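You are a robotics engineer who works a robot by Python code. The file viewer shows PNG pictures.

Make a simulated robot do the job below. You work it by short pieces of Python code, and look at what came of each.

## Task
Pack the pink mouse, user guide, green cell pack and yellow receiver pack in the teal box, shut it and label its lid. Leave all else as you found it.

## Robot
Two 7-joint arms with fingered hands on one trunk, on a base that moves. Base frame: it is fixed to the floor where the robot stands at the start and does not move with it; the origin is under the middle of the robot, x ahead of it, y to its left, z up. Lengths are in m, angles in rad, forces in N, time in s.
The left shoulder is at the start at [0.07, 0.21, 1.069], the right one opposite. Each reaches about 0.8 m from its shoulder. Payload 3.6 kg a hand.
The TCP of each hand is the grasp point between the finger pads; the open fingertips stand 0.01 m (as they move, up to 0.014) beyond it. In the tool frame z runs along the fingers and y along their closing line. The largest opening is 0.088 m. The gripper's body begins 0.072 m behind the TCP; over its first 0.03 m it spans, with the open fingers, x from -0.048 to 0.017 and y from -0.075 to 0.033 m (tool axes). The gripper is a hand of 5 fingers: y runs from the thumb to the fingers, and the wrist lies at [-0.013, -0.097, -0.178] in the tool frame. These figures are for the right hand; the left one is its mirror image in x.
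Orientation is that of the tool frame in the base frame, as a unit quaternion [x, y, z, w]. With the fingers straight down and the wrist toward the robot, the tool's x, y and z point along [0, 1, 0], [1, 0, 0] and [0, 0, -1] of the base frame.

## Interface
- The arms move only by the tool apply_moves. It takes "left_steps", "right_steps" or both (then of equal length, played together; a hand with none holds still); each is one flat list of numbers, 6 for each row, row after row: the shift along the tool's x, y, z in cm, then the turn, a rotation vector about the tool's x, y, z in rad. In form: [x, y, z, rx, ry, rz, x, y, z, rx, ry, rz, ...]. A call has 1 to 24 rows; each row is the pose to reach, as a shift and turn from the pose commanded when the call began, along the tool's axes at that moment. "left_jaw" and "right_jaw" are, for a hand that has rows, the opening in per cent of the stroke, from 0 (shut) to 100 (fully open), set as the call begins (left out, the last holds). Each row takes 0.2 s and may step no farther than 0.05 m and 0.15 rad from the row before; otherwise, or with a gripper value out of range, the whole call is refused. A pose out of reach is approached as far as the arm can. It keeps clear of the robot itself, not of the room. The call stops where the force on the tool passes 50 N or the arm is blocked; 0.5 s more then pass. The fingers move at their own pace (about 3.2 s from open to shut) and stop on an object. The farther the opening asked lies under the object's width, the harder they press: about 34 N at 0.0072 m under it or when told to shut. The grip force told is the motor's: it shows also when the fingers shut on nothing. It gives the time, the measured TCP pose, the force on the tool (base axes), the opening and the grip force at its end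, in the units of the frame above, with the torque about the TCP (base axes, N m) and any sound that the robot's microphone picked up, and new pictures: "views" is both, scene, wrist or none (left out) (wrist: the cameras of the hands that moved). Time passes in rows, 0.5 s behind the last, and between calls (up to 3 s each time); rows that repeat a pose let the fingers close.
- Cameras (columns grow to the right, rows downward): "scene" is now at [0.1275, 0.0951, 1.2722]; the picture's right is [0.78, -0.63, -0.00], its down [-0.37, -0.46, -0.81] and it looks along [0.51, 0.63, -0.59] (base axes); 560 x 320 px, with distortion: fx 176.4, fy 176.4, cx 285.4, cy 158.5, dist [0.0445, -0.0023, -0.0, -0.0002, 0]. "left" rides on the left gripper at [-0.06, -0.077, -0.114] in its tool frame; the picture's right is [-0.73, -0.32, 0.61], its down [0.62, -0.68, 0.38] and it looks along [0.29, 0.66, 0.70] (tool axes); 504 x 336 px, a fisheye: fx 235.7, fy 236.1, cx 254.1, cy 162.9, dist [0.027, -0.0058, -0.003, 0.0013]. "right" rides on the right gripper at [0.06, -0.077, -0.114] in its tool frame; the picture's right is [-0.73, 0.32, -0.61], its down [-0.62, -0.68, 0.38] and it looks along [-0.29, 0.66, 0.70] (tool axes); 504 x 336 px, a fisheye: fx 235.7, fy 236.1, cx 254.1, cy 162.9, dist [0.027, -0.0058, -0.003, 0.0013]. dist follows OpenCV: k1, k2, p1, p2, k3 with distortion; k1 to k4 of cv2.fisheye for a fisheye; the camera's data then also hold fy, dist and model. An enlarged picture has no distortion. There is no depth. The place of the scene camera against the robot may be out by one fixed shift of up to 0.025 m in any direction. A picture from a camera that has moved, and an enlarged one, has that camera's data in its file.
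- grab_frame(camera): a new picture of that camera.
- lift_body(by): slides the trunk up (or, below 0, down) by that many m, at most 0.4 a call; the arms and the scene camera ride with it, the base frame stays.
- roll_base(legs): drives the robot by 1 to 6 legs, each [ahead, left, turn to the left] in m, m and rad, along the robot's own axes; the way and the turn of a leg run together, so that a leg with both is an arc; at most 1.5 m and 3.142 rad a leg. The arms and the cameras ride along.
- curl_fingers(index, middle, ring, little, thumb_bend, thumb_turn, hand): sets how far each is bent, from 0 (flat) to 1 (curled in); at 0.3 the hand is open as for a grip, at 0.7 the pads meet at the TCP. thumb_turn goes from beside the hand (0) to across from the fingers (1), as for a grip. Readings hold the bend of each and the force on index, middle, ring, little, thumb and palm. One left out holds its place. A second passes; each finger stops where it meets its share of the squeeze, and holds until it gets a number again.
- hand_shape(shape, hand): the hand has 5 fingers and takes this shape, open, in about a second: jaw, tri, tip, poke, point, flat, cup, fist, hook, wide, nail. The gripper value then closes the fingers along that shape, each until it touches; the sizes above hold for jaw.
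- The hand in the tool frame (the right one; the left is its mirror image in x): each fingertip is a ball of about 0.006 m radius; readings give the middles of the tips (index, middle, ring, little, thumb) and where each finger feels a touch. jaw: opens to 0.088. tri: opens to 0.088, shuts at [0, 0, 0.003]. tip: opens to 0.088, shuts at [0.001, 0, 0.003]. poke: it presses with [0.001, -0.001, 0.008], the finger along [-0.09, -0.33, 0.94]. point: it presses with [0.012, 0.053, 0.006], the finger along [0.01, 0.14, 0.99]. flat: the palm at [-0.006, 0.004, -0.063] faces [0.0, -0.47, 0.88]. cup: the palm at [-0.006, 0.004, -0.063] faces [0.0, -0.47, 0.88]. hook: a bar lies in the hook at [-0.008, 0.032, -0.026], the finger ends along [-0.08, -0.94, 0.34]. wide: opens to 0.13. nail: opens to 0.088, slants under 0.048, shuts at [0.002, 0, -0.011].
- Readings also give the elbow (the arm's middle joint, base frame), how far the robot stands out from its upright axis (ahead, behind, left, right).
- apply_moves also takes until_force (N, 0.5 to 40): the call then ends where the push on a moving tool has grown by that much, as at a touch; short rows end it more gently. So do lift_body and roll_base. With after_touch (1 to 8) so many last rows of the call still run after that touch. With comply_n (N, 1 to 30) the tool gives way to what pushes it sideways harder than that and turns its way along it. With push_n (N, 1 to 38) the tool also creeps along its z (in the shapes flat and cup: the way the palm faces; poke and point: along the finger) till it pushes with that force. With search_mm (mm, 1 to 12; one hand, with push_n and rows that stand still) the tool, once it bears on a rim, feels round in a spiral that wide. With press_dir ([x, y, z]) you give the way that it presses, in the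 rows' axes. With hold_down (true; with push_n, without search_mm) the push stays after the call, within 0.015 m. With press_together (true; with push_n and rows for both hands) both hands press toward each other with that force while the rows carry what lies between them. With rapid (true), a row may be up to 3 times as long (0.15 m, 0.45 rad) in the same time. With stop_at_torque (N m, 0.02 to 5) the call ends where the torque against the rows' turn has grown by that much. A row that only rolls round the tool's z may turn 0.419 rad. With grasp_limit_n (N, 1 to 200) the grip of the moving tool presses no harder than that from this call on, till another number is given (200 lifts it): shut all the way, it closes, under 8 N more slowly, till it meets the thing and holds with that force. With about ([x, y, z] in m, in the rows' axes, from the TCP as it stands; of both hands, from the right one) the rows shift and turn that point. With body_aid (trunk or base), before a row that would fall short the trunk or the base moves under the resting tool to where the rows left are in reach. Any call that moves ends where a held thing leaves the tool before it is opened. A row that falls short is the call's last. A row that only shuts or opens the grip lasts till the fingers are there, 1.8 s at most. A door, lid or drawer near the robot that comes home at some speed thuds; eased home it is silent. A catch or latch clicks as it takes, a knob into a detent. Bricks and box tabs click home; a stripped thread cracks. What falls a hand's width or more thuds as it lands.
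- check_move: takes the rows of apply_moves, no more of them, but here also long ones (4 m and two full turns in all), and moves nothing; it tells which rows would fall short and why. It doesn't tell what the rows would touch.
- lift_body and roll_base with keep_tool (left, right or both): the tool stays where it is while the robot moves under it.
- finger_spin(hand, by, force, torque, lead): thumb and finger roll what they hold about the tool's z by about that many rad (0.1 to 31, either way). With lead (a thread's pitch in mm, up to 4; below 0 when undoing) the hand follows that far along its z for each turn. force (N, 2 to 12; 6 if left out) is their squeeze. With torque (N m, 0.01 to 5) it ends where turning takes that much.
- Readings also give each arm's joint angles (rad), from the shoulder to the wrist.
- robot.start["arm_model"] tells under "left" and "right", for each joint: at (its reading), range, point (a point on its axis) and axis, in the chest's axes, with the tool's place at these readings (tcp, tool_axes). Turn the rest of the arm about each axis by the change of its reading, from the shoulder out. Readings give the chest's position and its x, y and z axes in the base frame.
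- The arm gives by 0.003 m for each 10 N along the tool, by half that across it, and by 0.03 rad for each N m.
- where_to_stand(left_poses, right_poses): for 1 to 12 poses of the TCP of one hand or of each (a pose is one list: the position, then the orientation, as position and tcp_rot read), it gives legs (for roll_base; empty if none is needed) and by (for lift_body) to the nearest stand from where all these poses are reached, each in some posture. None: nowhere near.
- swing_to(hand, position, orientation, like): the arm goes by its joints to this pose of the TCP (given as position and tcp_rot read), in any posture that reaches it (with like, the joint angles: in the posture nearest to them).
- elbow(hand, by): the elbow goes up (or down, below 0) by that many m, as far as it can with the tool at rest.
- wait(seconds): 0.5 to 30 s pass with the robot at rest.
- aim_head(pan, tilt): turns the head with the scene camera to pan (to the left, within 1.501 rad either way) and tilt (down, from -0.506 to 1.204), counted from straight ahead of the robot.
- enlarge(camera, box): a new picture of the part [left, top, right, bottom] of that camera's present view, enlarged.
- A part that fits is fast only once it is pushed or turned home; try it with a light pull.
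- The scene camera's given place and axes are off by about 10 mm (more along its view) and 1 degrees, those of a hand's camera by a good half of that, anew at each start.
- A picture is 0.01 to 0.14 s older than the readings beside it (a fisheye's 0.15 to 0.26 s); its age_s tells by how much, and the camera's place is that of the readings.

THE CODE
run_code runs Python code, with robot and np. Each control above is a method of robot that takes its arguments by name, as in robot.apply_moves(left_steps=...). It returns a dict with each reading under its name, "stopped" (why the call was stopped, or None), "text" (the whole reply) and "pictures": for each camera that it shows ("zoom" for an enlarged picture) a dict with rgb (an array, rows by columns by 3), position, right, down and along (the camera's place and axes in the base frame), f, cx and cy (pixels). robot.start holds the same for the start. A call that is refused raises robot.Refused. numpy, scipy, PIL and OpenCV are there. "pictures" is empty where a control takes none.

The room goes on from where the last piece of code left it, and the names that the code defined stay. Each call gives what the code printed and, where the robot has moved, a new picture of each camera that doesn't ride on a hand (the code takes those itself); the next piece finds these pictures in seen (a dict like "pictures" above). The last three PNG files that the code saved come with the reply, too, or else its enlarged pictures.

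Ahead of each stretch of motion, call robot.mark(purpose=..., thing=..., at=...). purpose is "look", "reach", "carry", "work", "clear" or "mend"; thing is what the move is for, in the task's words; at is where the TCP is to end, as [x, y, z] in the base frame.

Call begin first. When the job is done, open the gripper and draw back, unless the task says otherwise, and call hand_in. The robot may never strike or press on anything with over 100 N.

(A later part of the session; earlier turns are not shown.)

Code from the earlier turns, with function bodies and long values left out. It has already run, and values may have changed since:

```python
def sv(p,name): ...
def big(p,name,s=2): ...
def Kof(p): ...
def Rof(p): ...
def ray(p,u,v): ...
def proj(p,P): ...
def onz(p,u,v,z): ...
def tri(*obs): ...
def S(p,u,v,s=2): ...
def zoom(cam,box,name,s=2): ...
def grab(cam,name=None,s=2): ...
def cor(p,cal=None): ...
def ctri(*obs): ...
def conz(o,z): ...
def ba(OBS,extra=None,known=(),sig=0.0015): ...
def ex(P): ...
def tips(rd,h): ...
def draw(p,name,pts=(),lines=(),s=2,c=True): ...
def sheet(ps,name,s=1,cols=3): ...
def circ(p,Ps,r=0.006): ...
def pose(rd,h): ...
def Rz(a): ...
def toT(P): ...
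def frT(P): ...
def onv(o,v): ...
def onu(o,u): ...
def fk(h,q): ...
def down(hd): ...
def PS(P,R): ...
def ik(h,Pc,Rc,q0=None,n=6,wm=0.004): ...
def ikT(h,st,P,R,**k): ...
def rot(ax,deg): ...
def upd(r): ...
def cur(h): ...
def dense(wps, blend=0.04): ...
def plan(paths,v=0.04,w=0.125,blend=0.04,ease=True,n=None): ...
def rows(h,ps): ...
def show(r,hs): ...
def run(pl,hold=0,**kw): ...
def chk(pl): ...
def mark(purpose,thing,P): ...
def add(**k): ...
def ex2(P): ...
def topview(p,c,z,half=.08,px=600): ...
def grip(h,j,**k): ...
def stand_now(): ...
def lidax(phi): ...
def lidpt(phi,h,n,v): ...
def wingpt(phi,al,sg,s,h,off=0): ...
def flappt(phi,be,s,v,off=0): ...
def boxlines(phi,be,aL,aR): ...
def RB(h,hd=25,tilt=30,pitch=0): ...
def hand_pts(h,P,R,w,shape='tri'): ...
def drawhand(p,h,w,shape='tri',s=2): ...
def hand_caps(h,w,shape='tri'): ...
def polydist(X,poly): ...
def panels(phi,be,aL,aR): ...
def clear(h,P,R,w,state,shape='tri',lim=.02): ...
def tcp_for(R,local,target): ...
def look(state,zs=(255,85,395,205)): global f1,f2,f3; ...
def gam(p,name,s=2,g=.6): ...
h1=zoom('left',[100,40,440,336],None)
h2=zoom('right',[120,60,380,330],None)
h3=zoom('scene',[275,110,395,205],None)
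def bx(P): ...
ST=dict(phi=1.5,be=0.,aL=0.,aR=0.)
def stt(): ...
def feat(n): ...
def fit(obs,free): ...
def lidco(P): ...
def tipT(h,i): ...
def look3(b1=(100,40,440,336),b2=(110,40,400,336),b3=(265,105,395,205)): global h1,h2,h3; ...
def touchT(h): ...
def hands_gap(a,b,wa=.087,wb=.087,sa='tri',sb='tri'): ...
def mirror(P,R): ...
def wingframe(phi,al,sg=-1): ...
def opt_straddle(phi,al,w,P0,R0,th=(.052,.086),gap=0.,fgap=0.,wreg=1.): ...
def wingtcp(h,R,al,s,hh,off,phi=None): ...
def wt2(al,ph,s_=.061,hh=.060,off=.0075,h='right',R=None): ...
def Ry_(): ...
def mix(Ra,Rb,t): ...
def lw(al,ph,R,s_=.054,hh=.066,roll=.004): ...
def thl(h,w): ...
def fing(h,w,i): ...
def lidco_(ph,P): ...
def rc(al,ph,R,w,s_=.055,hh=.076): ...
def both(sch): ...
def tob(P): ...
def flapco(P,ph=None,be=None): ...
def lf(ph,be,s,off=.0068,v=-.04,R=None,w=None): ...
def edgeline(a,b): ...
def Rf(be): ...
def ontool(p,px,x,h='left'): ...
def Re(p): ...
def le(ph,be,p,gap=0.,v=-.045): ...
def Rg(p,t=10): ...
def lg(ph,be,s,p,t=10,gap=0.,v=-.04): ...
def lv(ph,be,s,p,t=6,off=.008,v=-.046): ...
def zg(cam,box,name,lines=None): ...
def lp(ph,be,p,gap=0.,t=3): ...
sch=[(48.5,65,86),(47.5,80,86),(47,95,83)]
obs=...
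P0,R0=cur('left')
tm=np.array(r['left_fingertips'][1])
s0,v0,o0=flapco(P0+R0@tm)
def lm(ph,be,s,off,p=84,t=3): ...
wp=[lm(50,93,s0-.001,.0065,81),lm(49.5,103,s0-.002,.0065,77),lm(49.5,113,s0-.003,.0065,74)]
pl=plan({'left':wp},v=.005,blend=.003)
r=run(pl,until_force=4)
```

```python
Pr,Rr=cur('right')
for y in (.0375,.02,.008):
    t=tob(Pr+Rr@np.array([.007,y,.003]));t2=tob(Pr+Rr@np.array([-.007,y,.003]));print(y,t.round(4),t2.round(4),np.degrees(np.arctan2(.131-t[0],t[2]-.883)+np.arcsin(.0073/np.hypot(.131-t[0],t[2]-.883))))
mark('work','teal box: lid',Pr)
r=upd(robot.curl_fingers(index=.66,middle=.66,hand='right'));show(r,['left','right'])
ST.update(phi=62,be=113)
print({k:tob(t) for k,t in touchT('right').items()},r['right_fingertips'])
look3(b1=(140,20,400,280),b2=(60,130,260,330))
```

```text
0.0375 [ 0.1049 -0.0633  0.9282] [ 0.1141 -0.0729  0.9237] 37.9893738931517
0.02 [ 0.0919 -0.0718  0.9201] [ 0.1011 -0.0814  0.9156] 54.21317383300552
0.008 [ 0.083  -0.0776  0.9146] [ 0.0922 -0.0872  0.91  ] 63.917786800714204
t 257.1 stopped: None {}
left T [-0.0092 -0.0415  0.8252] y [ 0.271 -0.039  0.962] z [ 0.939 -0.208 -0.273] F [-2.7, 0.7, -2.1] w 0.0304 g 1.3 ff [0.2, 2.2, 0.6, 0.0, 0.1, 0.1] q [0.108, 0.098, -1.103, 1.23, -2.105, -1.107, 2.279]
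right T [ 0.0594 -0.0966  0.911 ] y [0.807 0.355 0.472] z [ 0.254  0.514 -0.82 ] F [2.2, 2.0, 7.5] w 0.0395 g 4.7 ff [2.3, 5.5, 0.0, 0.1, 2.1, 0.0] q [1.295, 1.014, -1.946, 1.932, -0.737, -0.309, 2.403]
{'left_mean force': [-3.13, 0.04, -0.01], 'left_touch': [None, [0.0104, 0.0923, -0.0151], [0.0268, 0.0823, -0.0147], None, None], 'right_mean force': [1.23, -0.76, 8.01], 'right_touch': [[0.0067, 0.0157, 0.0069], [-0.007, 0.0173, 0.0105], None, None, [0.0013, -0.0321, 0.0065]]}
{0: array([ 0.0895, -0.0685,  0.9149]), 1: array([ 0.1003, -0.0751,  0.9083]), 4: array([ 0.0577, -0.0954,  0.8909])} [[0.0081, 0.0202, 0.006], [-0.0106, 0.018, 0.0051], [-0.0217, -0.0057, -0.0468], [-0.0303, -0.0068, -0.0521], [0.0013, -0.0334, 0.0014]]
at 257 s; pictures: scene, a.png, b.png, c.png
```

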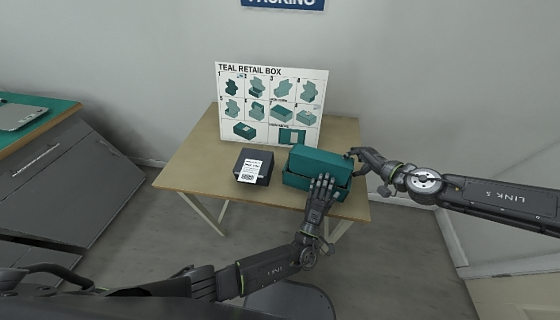

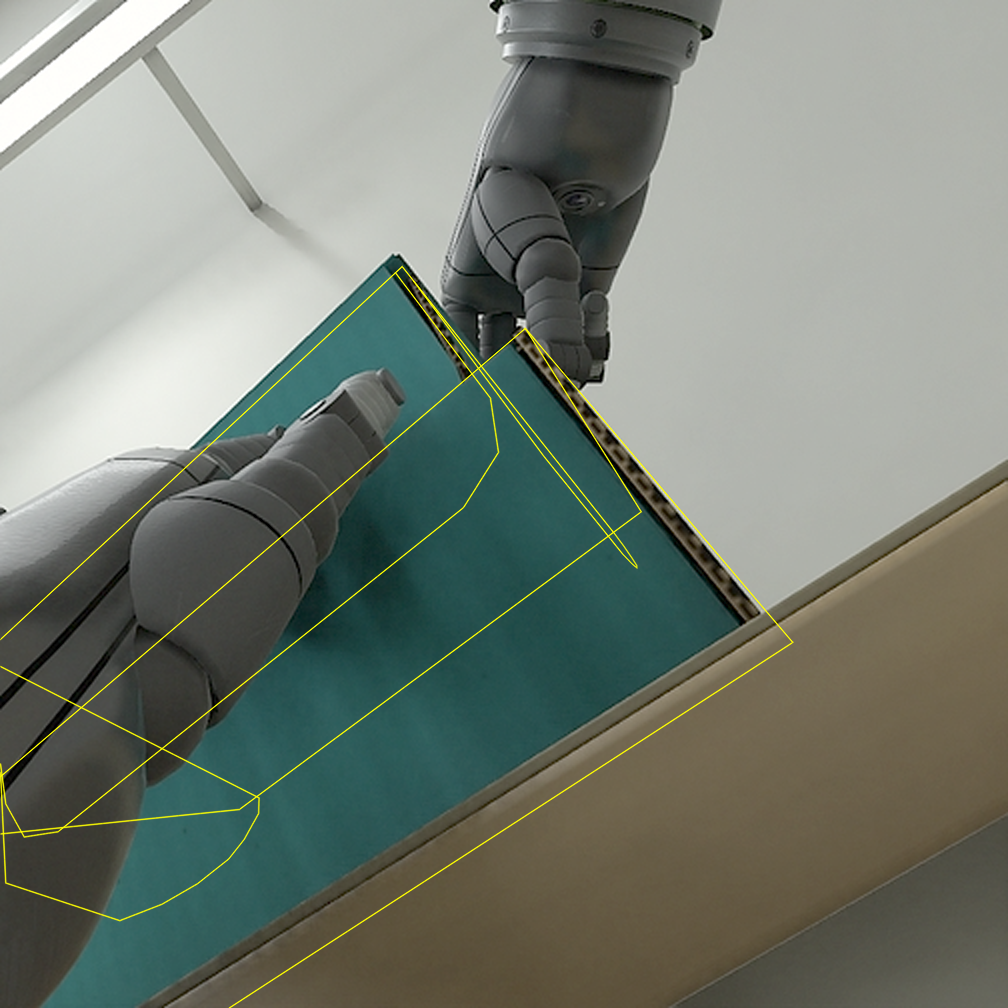

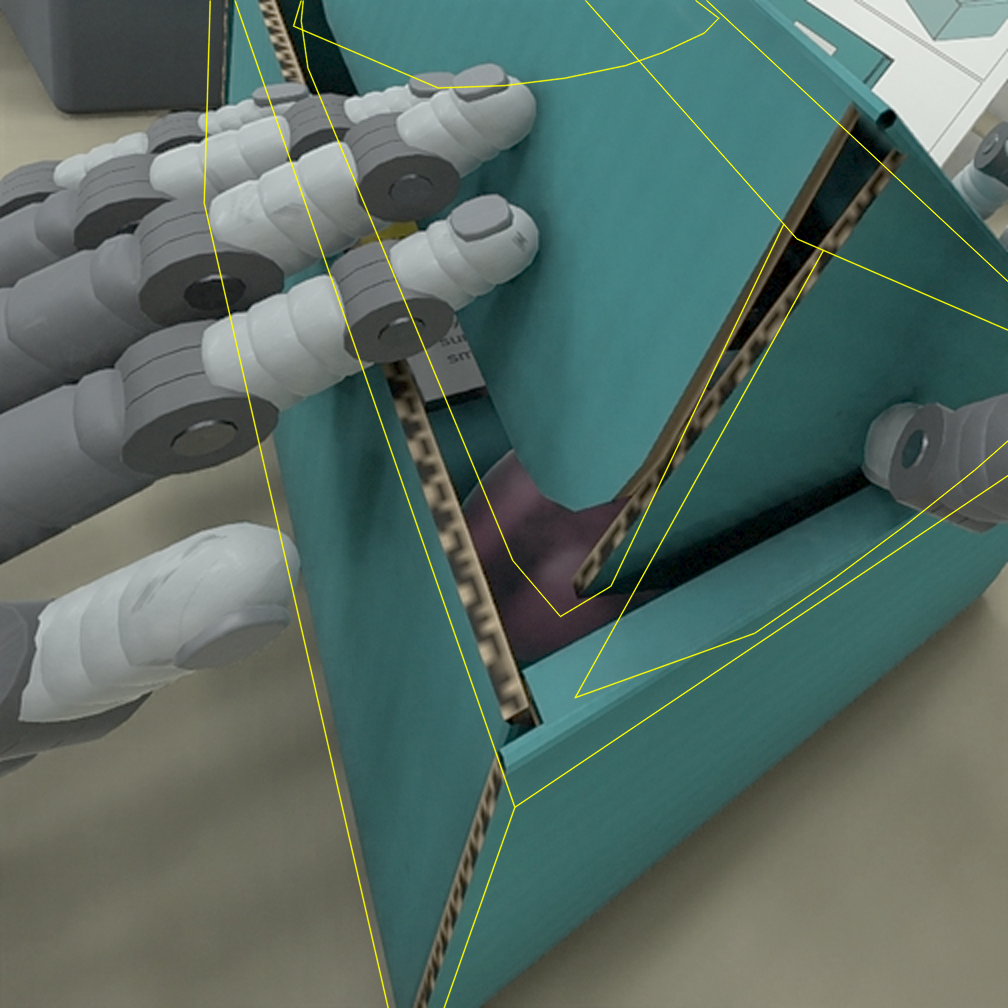

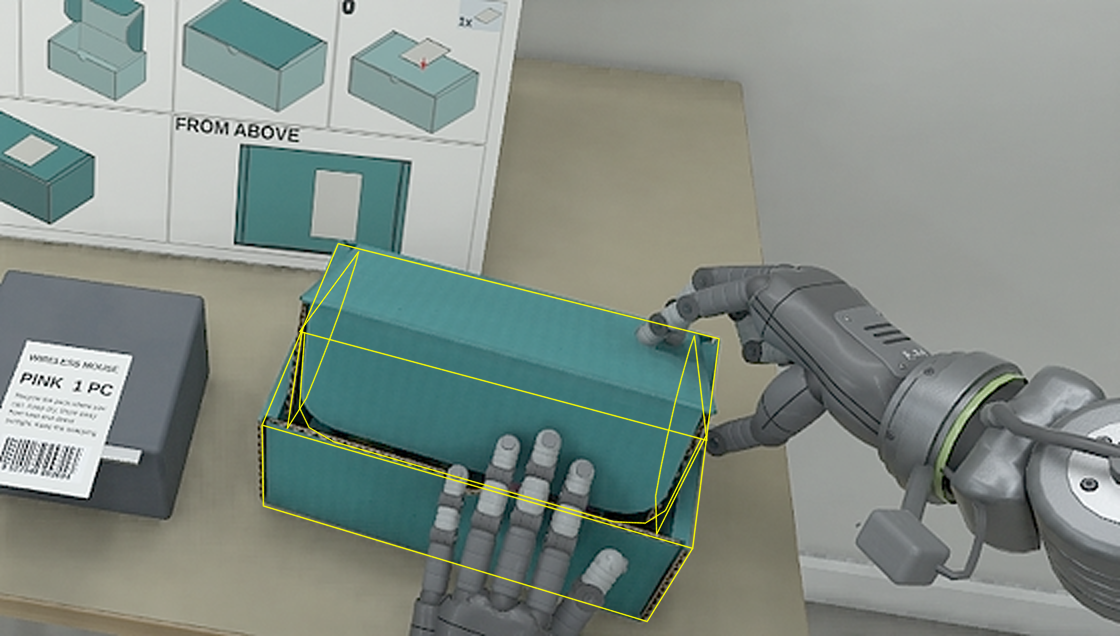

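```python
ST.update(phi=55,be=110)
obs=[('FRB',S(h3,645,618)),('FLB',S(h3,264,504)),('FRT',S(h3,690,545)),('FLT',S(h3,262,420)),('CR',S(h1,398,255)),('CR',S(h2,886,118)),('CL',S(h3,302,297)),('CR',S(h3,716,412)),('FRT',S(h1,521,330)),('front',S(h2,400,380)),('front',S(h2,520,710)),('front',S(h2,268,10)),('tip',S(h3,350,432)),('tip',S(h3,420,452)),('tip',S(h2,500,425)),('tip',S(h2,345,48))]
fit(obs,['u','v','yaw','phi','be'])
print('edge',tob(flappt(ST['phi'],ST['be'],.077,0)))
Pr,Rr=cur('right');FT=np.array(r['right_fingertips']);print([lidco(Pr+Rr@FT[i]).round(4) for i in (0,1)],tob(Pr+Rr@FT[4]))
def rl(ph,h_,v,R,FT=FT):
    c=lidpt(ph,h_,0,v);n=lidpt(ph,h_,-1,v)-c;Q=tcp_for(R,FT[1],c);d=min((Q+R@FT[i]-c)@n for i in (0,1));return Q+n*(.007-d),R
for hd,t,p in [(36,30,24),(40,24,20),(38,28,18)]:
    R=Ry_()@RB('right',hd,t,p);Q,_=rl(64,.052,-.077,R);print(hd,t,p,tob(Q+R@FT[4]),[lidco_(64,Q+R@FT[i]).round(4) for i in (0,1)],clear('right',Q,R,.05,(64,105,88,89),lim=.01));chk({'right':[(Q,R)]})
```

```text
{'u': -0.0057, 'v': -0.0107, 'yaw': -9.8893, 'pitch': 0.0, 'phi': 55.7018, 'be': 112.9141, 'aL': 87, 'aR': 90.7006} [('FRB', 0.4), ('FLB', 1.9), ('FRT', 0.3), ('FLT', 0.2), ('CR', 1.9), ('CR', 1.9), ('CL', 1.9), ('CR', 1.2), ('FRT', 0.8), ('front', 0.9), ('front', 0.9), ('front', 1.3), ('tip', 1.3), ('tip', 1.1), ('tip', 0.3), ('tip', 2.3)]
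edge [0.0092 0.     0.8802]
[array([ 0.0535, -0.0062, -0.0659]), array([ 0.0411, -0.0069, -0.0802])] [ 0.0547 -0.0992  0.8945]
36 30 24 [ 0.0414 -0.1004  0.9021] [array([ 0.0637, -0.007 , -0.0622]), array([ 0.052 , -0.0076, -0.077 ])] lid:th1=4,th2=7,ind2=9 | wR:th2=-6,th1=1
1 rows: every row is in reach
right fingertips at the last pose, as now bent (base frame): [[0.735, 0.081, 0.913], [0.747, 0.068, 0.91], [0.74, 0.026, 0.947], [0.746, 0.017, 0.948], [0.705, 0.04, 0.898]]
40 24 20 [ 0.0428 -0.1029  0.9062] [array([ 0.0635, -0.007 , -0.0622]), array([ 0.052 , -0.0091, -0.077 ])] lid:th1=3,th2=5,ind2=8 | wR:th2=-4,th1=2
1 rows: every row is in reach
right fingertips at the last pose, as now bent (base frame): [[0.735, 0.081, 0.913], [0.747, 0.068, 0.912], [0.741, 0.03, 0.953], [0.748, 0.021, 0.955], [0.707, 0.038, 0.903]]
38 28 18 [ 0.0411 -0.1017  0.9066] [array([ 0.0638, -0.007 , -0.0623]), array([ 0.052 , -0.0073, -0.077 ])] lid:th1=3,th2=5,ind2=8 | wR:th2=-5,th1=2
1 rows: every row is in reach
right fingertips at the last pose, as now bent (base frame): [[0.735, 0.081, 0.913], [0.747, 0.068, 0.91], [0.743, 0.028, 0.949], [0.75, 0.019, 0.951], [0.705, 0.039, 0.903]]
at 258 s; pictures: scene
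```

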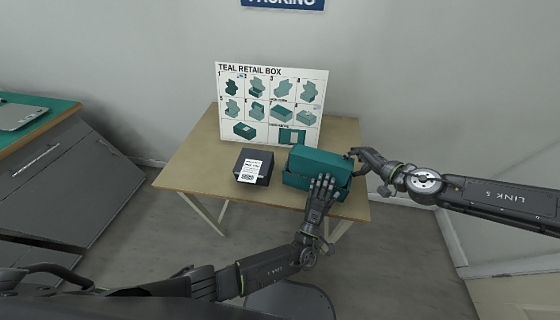

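```python
R2=Ry_()@RB('right',45,28,25);B=rl(63,.046,-.081,R2);print(tob(B[0]+R2@FT[4]))
P0,R0=cur('left')
pl=plan({'right':[B],'left':[(P0+Ry_()@np.array([-.007,0,-.008]),R0)]},v=.003,w=.05);c=chk(pl)
mark('work','teal box: lid',B[0])
r=run(pl)
ST.update(phi=63,be=106)
print({k:tob(t) for k,t in touchT('right').items()},r['right_fingertips'],r['right_bend'])
look3(b1=(140,20,400,280),b2=(60,100,300,336))
```

```text
[ 0.0524 -0.1111  0.9031]
8 rows: every row is in reach
left fingertips at the last pose, as now bent (base frame): [[0.657, 0.082, 0.903], [0.658, 0.102, 0.914], [0.655, 0.121, 0.902], [0.641, 0.138, 0.884], [0.634, 0.057, 0.873]]
right fingertips at the last pose, as now bent (base frame): [[0.741, 0.076, 0.912], [0.754, 0.065, 0.91], [0.751, 0.026, 0.951], [0.758, 0.017, 0.953], [0.718, 0.031, 0.899]]
t 259.9 stopped: stopped in row 5 (right hand): the held thing left the tool; the commanded pose is now the measured one {}
right T [ 0.056  -0.1001  0.9117] y [0.783 0.499 0.37 ] z [ 0.173  0.397 -0.901] F [0.8, 2.6, 2.0] w 0.031 g 1.9 ff [3.0, 0.3, 0.1, 0.0, 0.0, 0.1] q [1.593, 0.939, -2.231, 1.944, -0.478, -0.255, 2.21]
left T [-0.015  -0.0416  0.819 ] y [ 0.266 -0.033  0.963] z [ 0.941 -0.209 -0.267] F [-0.9, -0.8, -0.7] w 0.0304 g 0.1 ff [0.0, 0.7, 0.0, 0.1, 0.0, 0.0] q [0.105, 0.094, -1.114, 1.208, -2.115, -1.134, 2.3]
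{'left_touch': [None, [0.0086, 0.0933, -0.0147], None, None, None], 'right_touch': [[0.0089, 0.0106, 0.0086], None, None, None, None], "left joints allow a turn about the tool's z of": [2.094, -0.698], "right joints allow a turn about the tool's z of": [2.269, -5.411], 'stopped in row 5 (right hand)': 'the held thing left the tool; the commanded pose is now the measured one'}
{0: array([ 0.0789, -0.0726,  0.9099])} [[0.0071, 0.0125, 0.0054], [-0.0096, 0.0089, 0.0013], [-0.0217, -0.0057, -0.0468], [-0.0303, -0.0068, -0.0521], [0.0013, -0.0333, 0.0024]] [0.61, 0.69, 0.95, 0.96, 0.5, 1.0]
at 260 s; pictures: scene, a.png, b.png, c.png
```

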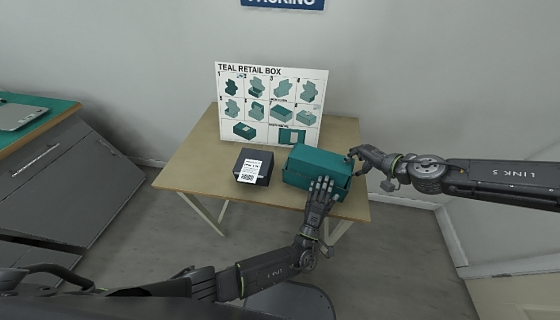

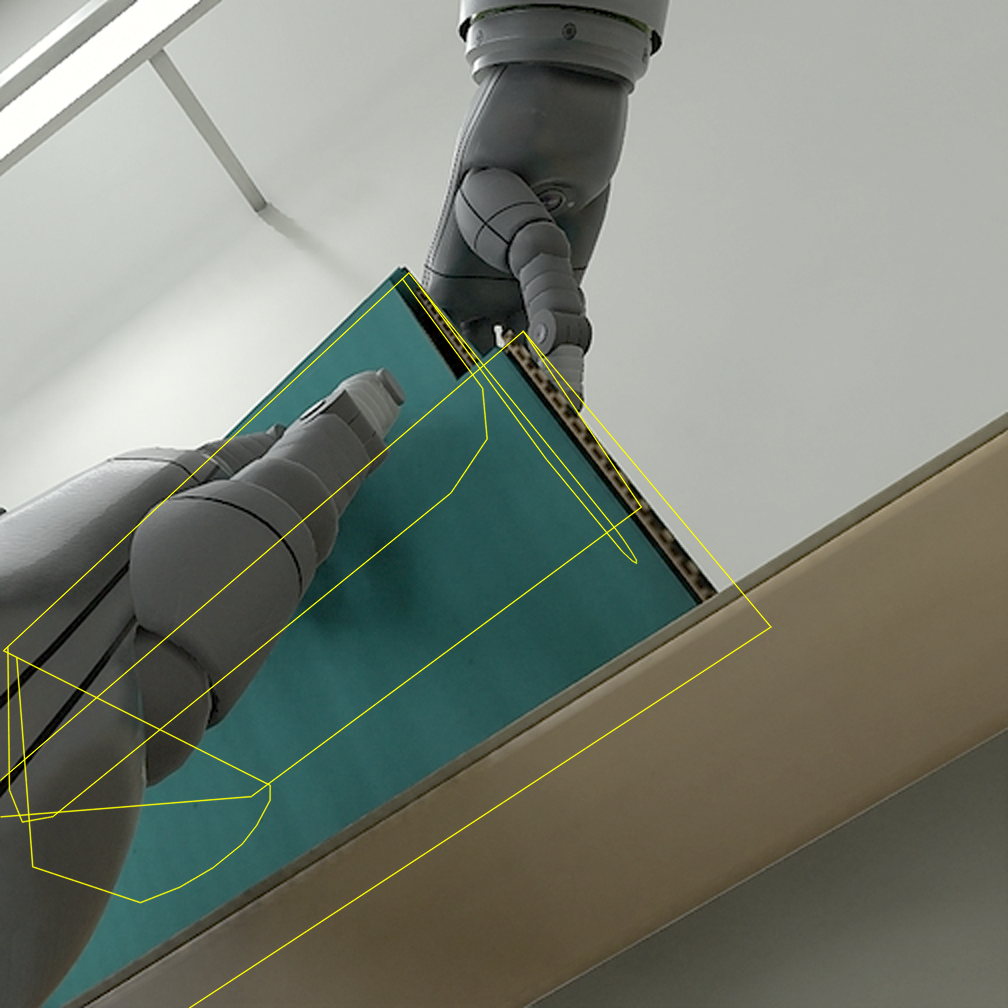

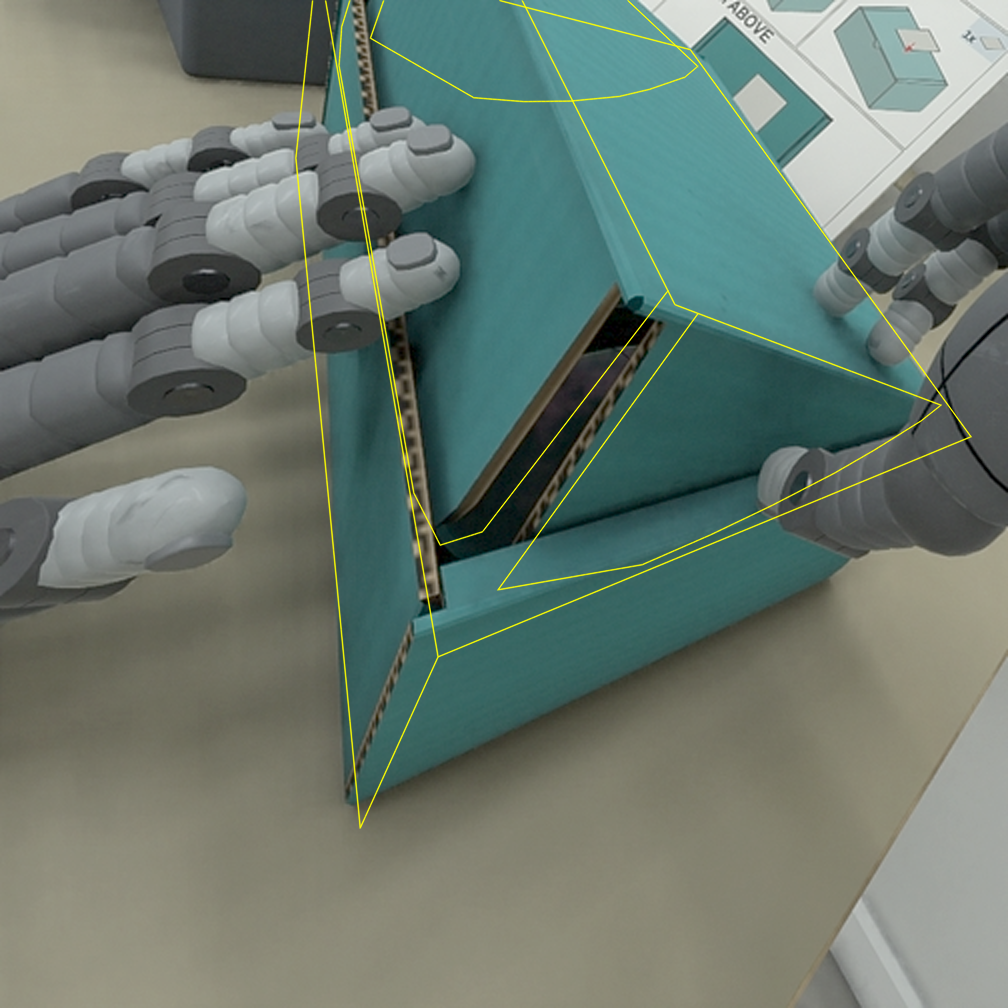

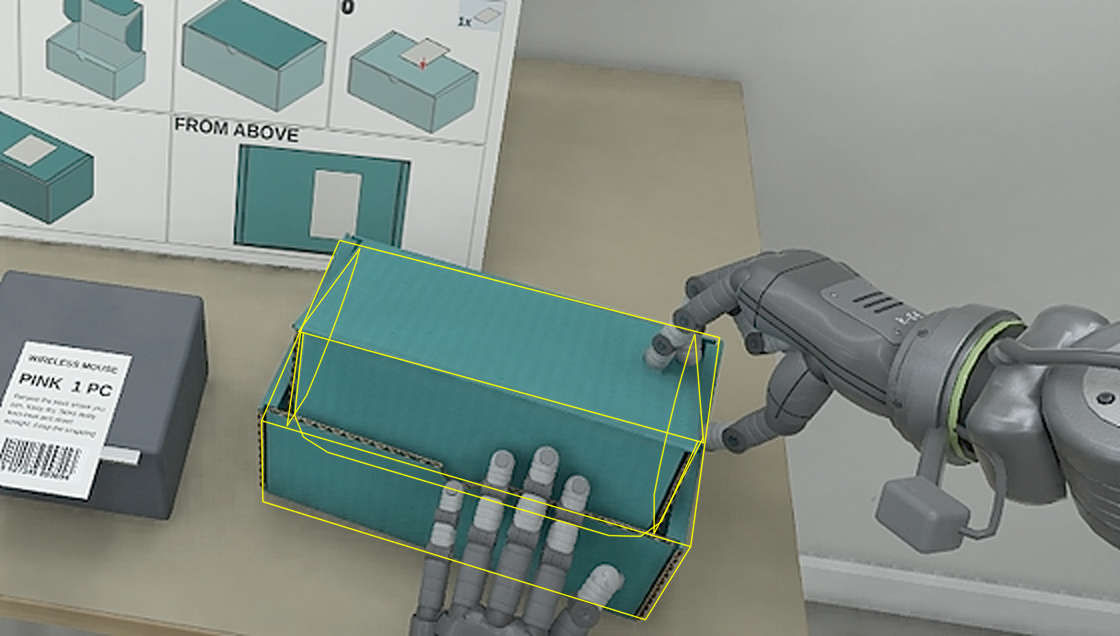

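```python
obs=[('FRB',S(h3,638,616)),('FLB',S(h3,262,495)),('FRT',S(h3,684,541)),('FLT',S(h3,260,411)),('CR',S(h1,404,267)),('CR',S(h2,636,303)),('CL',S(h3,293,323)),('CR',S(h3,698,444)),('FRT',S(h1,499,326)),('FRT',S(h2,418,628)),('FRB',S(h2,349,801)),('front',S(h2,404,360)),('front',S(h2,431,590)),('front',S(h2,362,30))]
fit(obs,['u','v','yaw','phi'])
Pr,Rr=cur('right');FT=np.array(r['right_fingertips']);print([lidco(Pr+Rr@FT[i]).round(4) for i in (0,1)],tob(Pr+Rr@FT[4]))
R3=Ry_()@RB('right',42,24,-8)
wp=[rl(ph,h_,-.080,mix(Rr,R3,t),FT) for ph,h_,t in [(70,.055,.3),(78,.060,.62),(86,.064,.92),(90,.065,1)]]
for (Q,R),ph in zip(wp,(70,78,86,90)): print(Q.round(3),[tob(Q+R@FT[i]).round(4) for i in (0,1,4)])
P0,R0=cur('left')
pl=plan({'right':wp,'left':[(P0+np.array([-.045,.03,.005]),R0)]},v=.006,w=.05,blend=.004);c=chk(pl)
```

```text
{'u': -0.0032, 'v': -0.01, 'yaw': -11.7018, 'pitch': 0.0, 'phi': 63.7406, 'be': 106, 'aL': 87, 'aR': 90.7006} [('FRB', 1.6), ('FLB', 2.3), ('FRT', 2.4), ('FLT', 0.8), ('CR', 3.4), ('CR', 2.2), ('CL', 1.6), ('CR', 1.1), ('FRT', 3.7), ('FRT', 1.4), ('FRB', 2.0), ('front', 1.0), ('front', 0.4), ('front', 2.0)]
[array([ 0.058 , -0.0049, -0.0746]), array([ 0.0488, -0.0079, -0.0892])] [ 0.0547 -0.1092  0.8975]
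[ 0.05  -0.089  0.911] [array([ 0.0727, -0.0653,  0.9117]), array([ 0.0821, -0.08  ,  0.9093]), array([ 0.0443, -0.1004,  0.9019])]
[ 0.042 -0.088  0.907] [array([ 0.0649, -0.0652,  0.9056]), array([ 0.0738, -0.08  ,  0.9023]), array([ 0.0354, -0.1007,  0.9023])]
[ 0.037 -0.086  0.901] [array([ 0.0593, -0.0651,  0.8985]), array([ 0.0676, -0.08  ,  0.8944]), array([ 0.0298, -0.1006,  0.9013])]
[ 0.036 -0.086  0.897] [array([ 0.0579, -0.065 ,  0.8942]), array([ 0.066, -0.08 ,  0.89 ]), array([ 0.0285, -0.1005,  0.8987])]
Traceback (most recent call last):
  File "code131", line 8, in <module>
    pl=plan({'right':wp,'left':[(P0+np.array([-.045,.03,.005]),R0)]},v=.006,w=.05,blend=.004);c=chk(pl)
  File "code11", line 21, in plan
    ds=np.max([np.maximum(np.linalg.norm(np.diff(P,axis=0),axis=1)/v,(R[:-1].inv()*R[1:]).magnitude()/w) for P,R in D.values()],0)
ValueError: setting an array element with a sequence. The requested array has an inhomogeneous shape after 1 dimensions. The detected shape was (2,) + inhomogeneous part.
at 260 s; pictures: none, as the robot has not moved
```

```python
def join(**k):
    n=max(len(v) for v in k.values());return {h:v+[v[-1]]*(n-len(v)) for h,v in k.items()}
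R3=Ry_()@RB('right',54,18,-10)
wp=[rl(ph,h_,-.086,mix(Rr,R3,t),FT) for ph,h_,t in [(70,.051,.4),(78,.055,.72),(86,.060,.95),(90.5,.061,1)]]
for (Q,R),ph in zip(wp,(70,78,86,90)): print(Q.round(3),[tob(Q+R@FT[i]).round(4) for i in (0,1,4)])
pl=join(right=plan({'right':wp},v=.005,w=.05,blend=.004)['right'],left=plan({'left':[(P0+np.array([-.05,.03,.008]),R0)]},v=.007)['left']);c=chk(pl)
print(ikT('right',stand_now(),*wp[-1],n=1,q0=r['right_joint angles']))
```

```text
[ 0.052 -0.097  0.911] [array([ 0.0756, -0.072 ,  0.9106]), array([ 0.086 , -0.086 ,  0.9086]), array([ 0.0499, -0.1098,  0.9033])]
[ 0.045 -0.096  0.906] [array([ 0.0677, -0.0726,  0.9039]), array([ 0.0787, -0.086 ,  0.9013]), array([ 0.0439, -0.1122,  0.9032])]
[ 0.039 -0.095  0.9  ] [array([ 0.0603, -0.0729,  0.8973]), array([ 0.0716, -0.086 ,  0.8942]), array([ 0.0386, -0.1136,  0.9012])]
[ 0.038 -0.095  0.896] [array([ 0.0586, -0.073 ,  0.8928]), array([ 0.0699, -0.086 ,  0.8895]), array([ 0.0374, -0.1138,  0.8976])]
13 rows: every row is in reach
left fingertips at the last pose, as now bent (base frame): [[0.603, 0.099, 0.91], [0.604, 0.117, 0.921], [0.599, 0.135, 0.912], [0.584, 0.153, 0.895], [0.578, 0.072, 0.885]]
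right fingertips at the last pose, as now bent (base frame): [[0.72, 0.071, 0.893], [0.733, 0.06, 0.889], [0.755, 0.036, 0.929], [0.764, 0.029, 0.929], [0.704, 0.029, 0.898]]
(array([ 1.7754,  0.6562, -2.4201,  1.6478, -0.4755,  0.3626,  2.6151]), np.float64(0.0001602939271368621), array([-0.1262, -0.3648,  1.2484]))
at 260 s; pictures: scene
```

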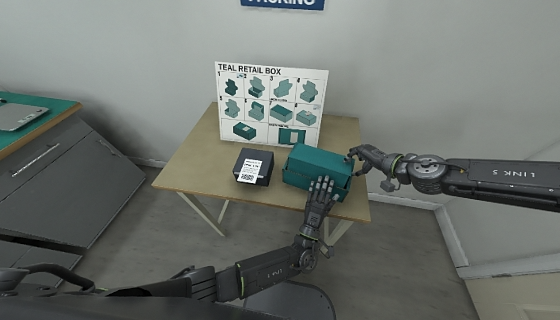

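```python
mark('work','teal box: lid',wp[-1][0])
r=run(pl,until_force=12)
ST.update(phi=90,be=90)
print(wp[-1][0],{k:tob(t) for k,t in touchT('right').items()},r['right_fingertips'],r['right_bend'])
look3(b1=(140,20,400,280),b2=(60,100,300,336))
```

```text
t 263.5 stopped: None {}
right T [ 0.0377 -0.0946  0.8969] y [ 0.732  0.674 -0.099] z [-0.363  0.263 -0.894] F [0.8, 1.1, 4.1] w 0.0206 g 2.0 ff [0.1, 3.5, 0.1, 0.0, 0.0, 0.0] q [1.848, 0.6, -2.539, 1.656, -0.178, 0.333, 2.374]
left T [-0.0628 -0.0115  0.8282] y [ 0.268 -0.035  0.963] z [ 0.94 -0.21 -0.27] F [0.3, 0.6, -0.1] w 0.031 g 0.0 ff [0.1, 0.0, 0.0, 0.0, 0.1, 0.0] q [-0.014, 0.23, -1.134, 1.419, -2.121, -1.154, 2.232]
{'right_touch': [None, [-0.0123, 0.0041, 0.0035], None, None, None], "left joints allow a turn about the tool's z of": [2.269, -1.396], "right joints allow a turn about the tool's z of": [0.0, -1.222]}
[ 0.0376 -0.0949  0.8957] {1: array([ 0.0682, -0.0906,  0.888 ])} [[0.0064, 0.0022, 0.0028], [-0.0093, 0.0017, -0.002], [-0.0217, -0.0057, -0.0468], [-0.0303, -0.0068, -0.0521], [0.0013, -0.0333, 0.0024]] [0.71, 0.73, 0.95, 0.96, 0.5, 1.0]
at 264 s; pictures: scene, a.png, b.png, c.png
```

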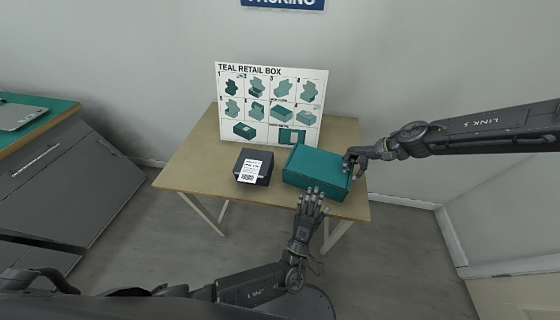

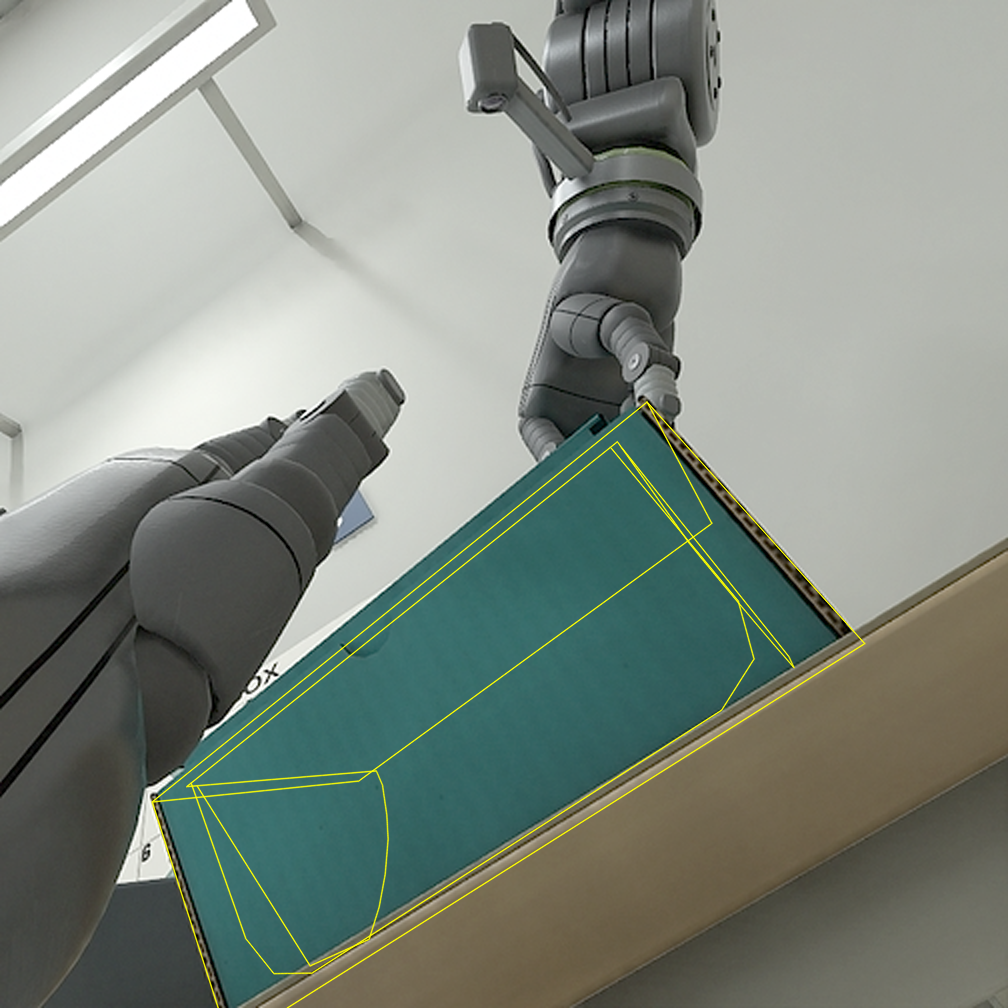

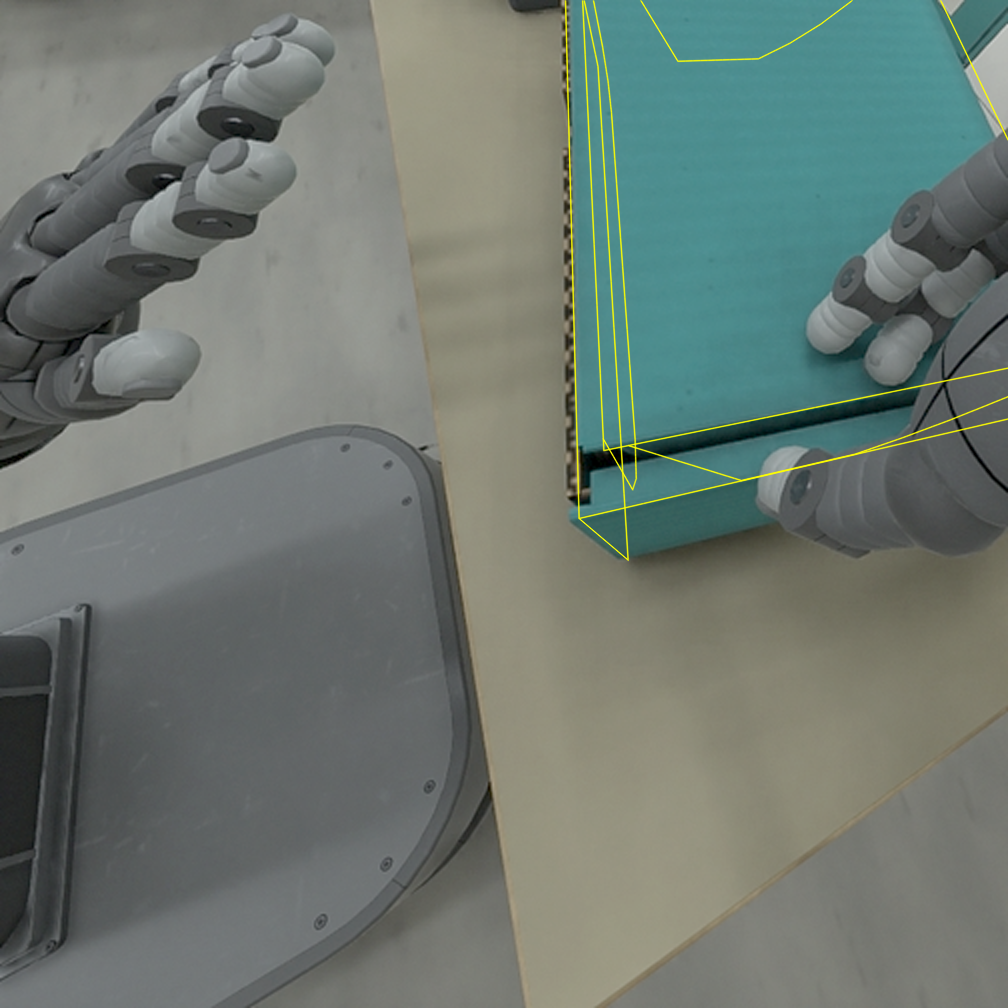

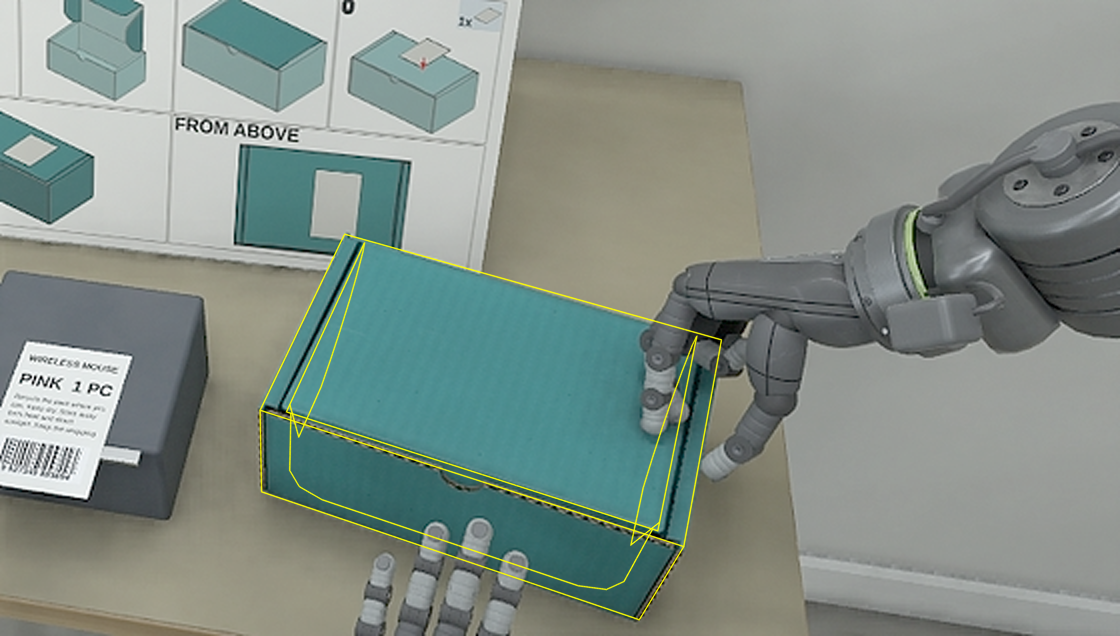

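```python
Pr,Rr=cur('right');Q=Pr+Ry_()@np.array([0,.004,-.008])
mark('work','teal box: lid',Q)
r=run(plan({'right':[(Q,Rr)]},v=.0012,ease=False),until_force=6)
print({k:tob(t) for k,t in touchT('right').items()},r['right_fingertips'])
z1=zg('left',(240,90,340,190),'a.png');z2=zg('right',(150,140,300,270),'b.png');z3=zg('scene',(280,135,370,195),'c.png')
```

```text
t 265.4 stopped: None {}
right T [ 0.0382 -0.0926  0.8902] y [ 0.732  0.674 -0.099] z [-0.363  0.263 -0.894] F [0.6, -0.7, 7.1] w 0.0205 g 2.9 ff [1.0, 5.6, 0.0, 0.1, 0.0, 0.0] q [1.826, 0.592, -2.531, 1.642, -0.175, 0.326, 2.368]
{'right_touch': [[0.0027, 0.0034, 0.0082], [-0.0135, 0.0025, 0.0004], None, None, None], "right joints allow a turn about the tool's z of": [0.0, -1.222]}
{0: array([ 0.0554, -0.0799,  0.8837]), 1: array([ 0.0695, -0.0912,  0.8837])} [[0.0064, 0.0022, 0.0028], [-0.0088, -0.0009, -0.0038], [-0.0217, -0.0057, -0.0468], [-0.0303, -0.0068, -0.0521], [0.0013, -0.0333, 0.0024]]
at 265 s; pictures: scene, a.png, b.png, c.png
```

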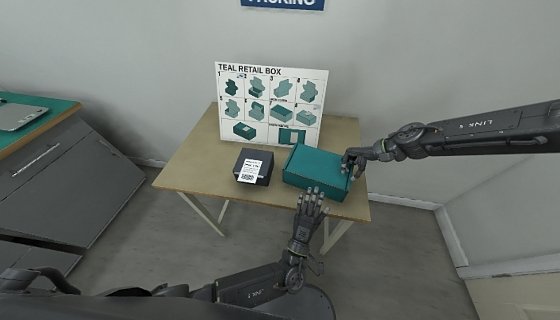

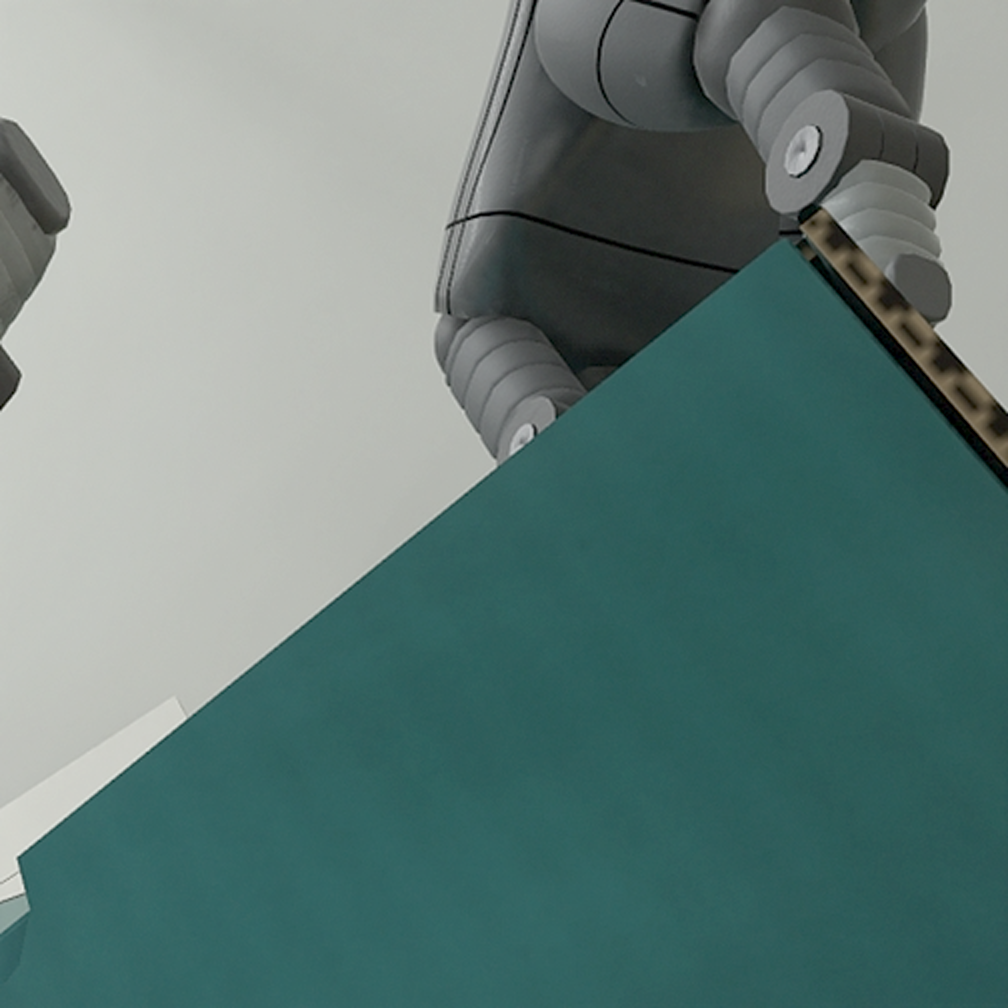

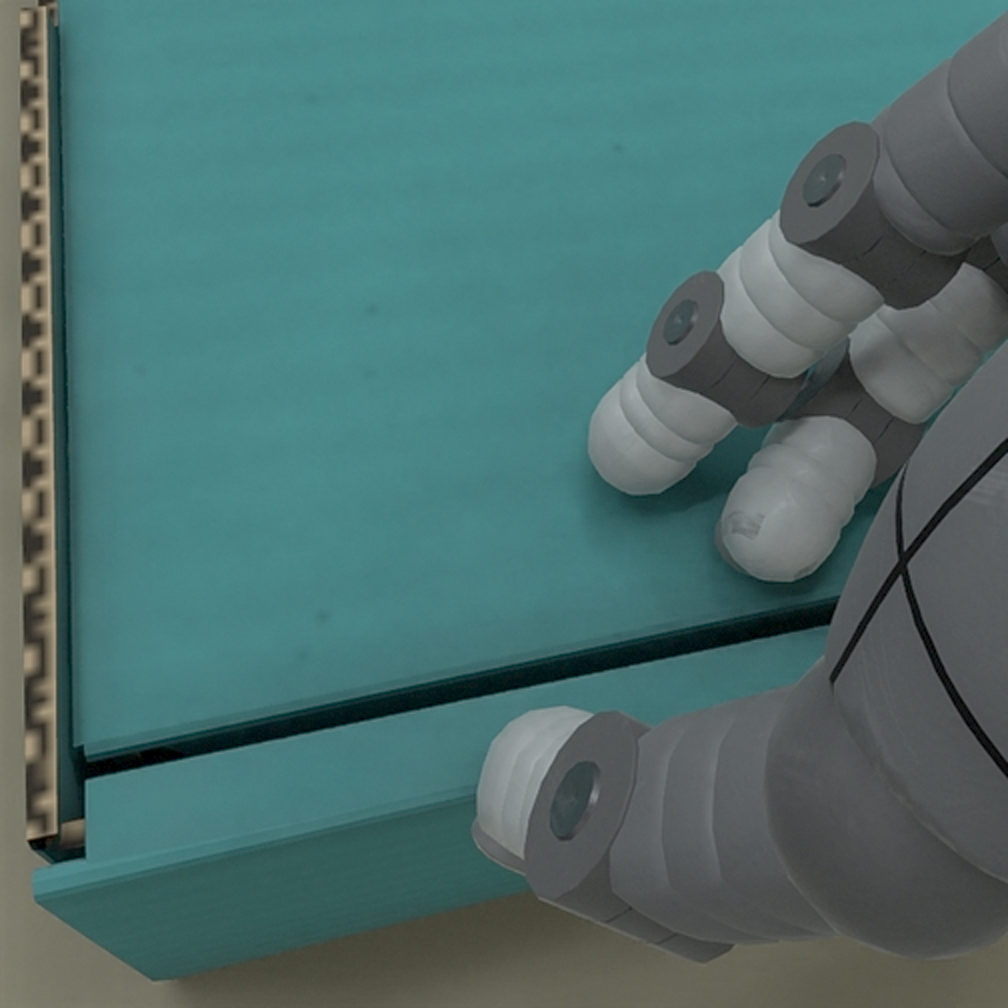

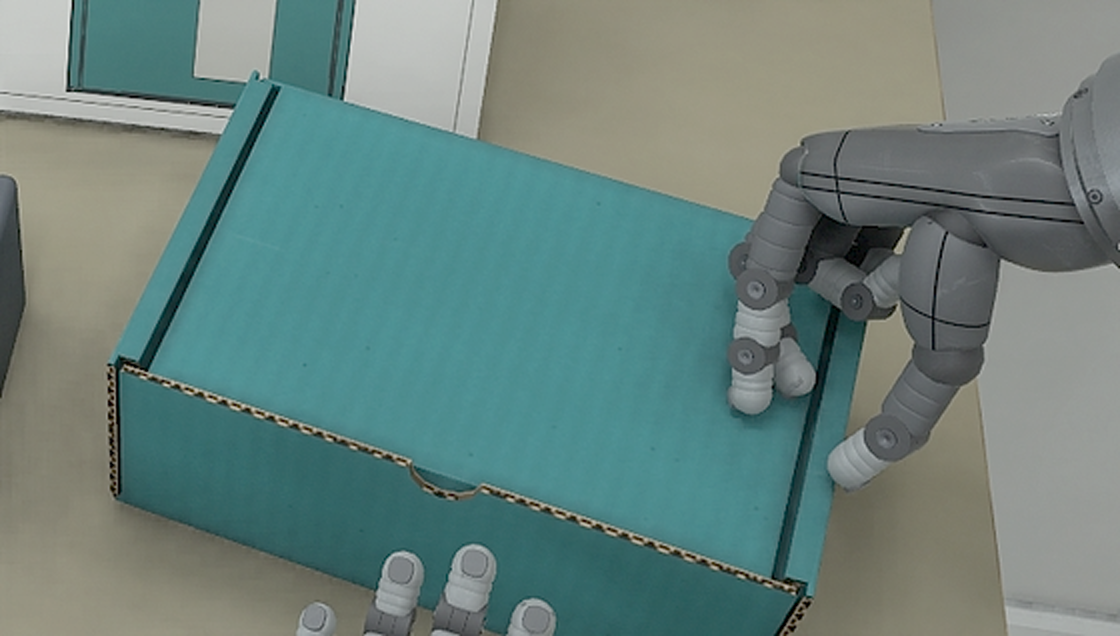

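```python
Pr,Rr=cur('right');P0,R0=cur('left')
RP=Rz(np.radians(50))@RB('right',0,4,14)
HP=np.array([.035,-.14,.935])
RLb=RB('left',0,0,80);PLb=np.array([-.078,.218,.884])
plR=plan({'right':[(Pr+[0,0,.025],mix(Rr,RP,.1)),(HP,RP)]},v=.008,w=.05,blend=.015)['right']
plL=plan({'left':[(np.array([-.08,.07,.86]),mix(R0,RLb,.4)),(PLb,RLb)]},v=.022,w=.08,blend=.04)['left']
pl=join(right=plR,left=plL);c=chk(pl)
print(ikT('right',stand_now(),HP,RP,n=1,q0=r['right_joint angles']),ikT('left',stand_now(),PLb,RLb,n=1,q0=r['left_joint angles']))
```

```text
14 rows: every row is in reach
left fingertips at the last pose, as now bent (base frame): [[0.513, 0.31, 0.967], [0.512, 0.329, 0.976], [0.503, 0.345, 0.968], [0.486, 0.36, 0.95], [0.499, 0.28, 0.937]]
right fingertips at the last pose, as now bent (base frame): [[0.728, 0.02, 0.931], [0.74, 0.01, 0.936], [0.749, -0.009, 0.976], [0.757, -0.015, 0.979], [0.719, -0.014, 0.923]]
(array([ 1.1553,  1.1325, -1.5179,  1.9699,  1.4159, -0.4587, -0.0854]), np.float64(0.00030878935927733663), array([-0.2377, -0.4576,  1.156 ])) (array([-0.4068,  0.6151, -0.6183,  1.8152, -2.2098, -1.1506,  2.4264]), np.float64(0.00011440381734167294), array([-0.4621,  0.3919,  0.9702]))
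at 265 s; pictures: scene
```

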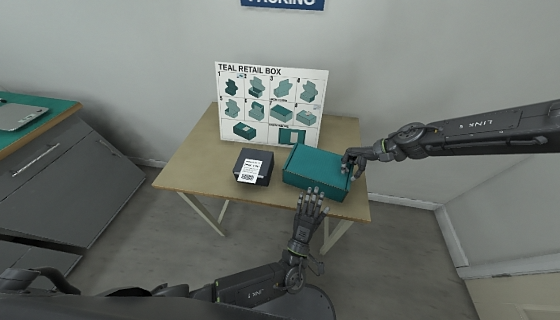

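```python
mark('reach','label',PLb)
r=run(pl)
if r['stopped'] is None:
    r=upd(robot.hand_shape(shape='tri',hand='left'));show(r,['left'])
z1=zg('left',(150,80,400,300),'a.png');z2=zg('right',(80,100,320,320),'b.png',lines=boxlines(*stt())[:3]);z3=zg('scene',(225,125,370,205),'c.png')
```

```text
t 268.7 stopped: None {}
right T [ 0.0355 -0.1386  0.9325] y [0.62  0.748 0.238] z [ 0.101  0.225 -0.969] F [0.6, -0.1, -0.7] w 0.0205 g 0.1 ff [0.0, 0.1, 0.0, 0.0, 0.1, 0.0] q [1.936, 0.925, -2.522, 1.965, -0.44, 0.0, 2.056]
left T [-0.0771  0.2177  0.8836] y [ 0.173 -0.     0.985] z [ 0.985 -0.002 -0.173] F [-0.2, 0.1, -0.1] w 0.0311 g 0.1 ff [0.0, 0.0, 0.0, 0.0, 0.0, 0.0] q [-0.351, 0.668, -0.712, 1.815, -2.145, -1.215, 2.381]
{"left joints allow a turn about the tool's z of": [2.618, -2.269], "right joints allow a turn about the tool's z of": [0.0, -6.283]}
t 269.6 stopped: None {}
left T [-0.0772  0.2174  0.8836] y [0.171 0.    0.985] z [ 0.985 -0.    -0.171] F [1.0, -0.1, -0.7] w 0.0841 g 0.0 ff [0.1, 0.1, 0.1, 0.0, 0.0, 0.1] q [-0.351, 0.668, -0.712, 1.813, -2.145, -1.215, 2.381]
at 270 s; pictures: scene, a.png, b.png, c.png
```

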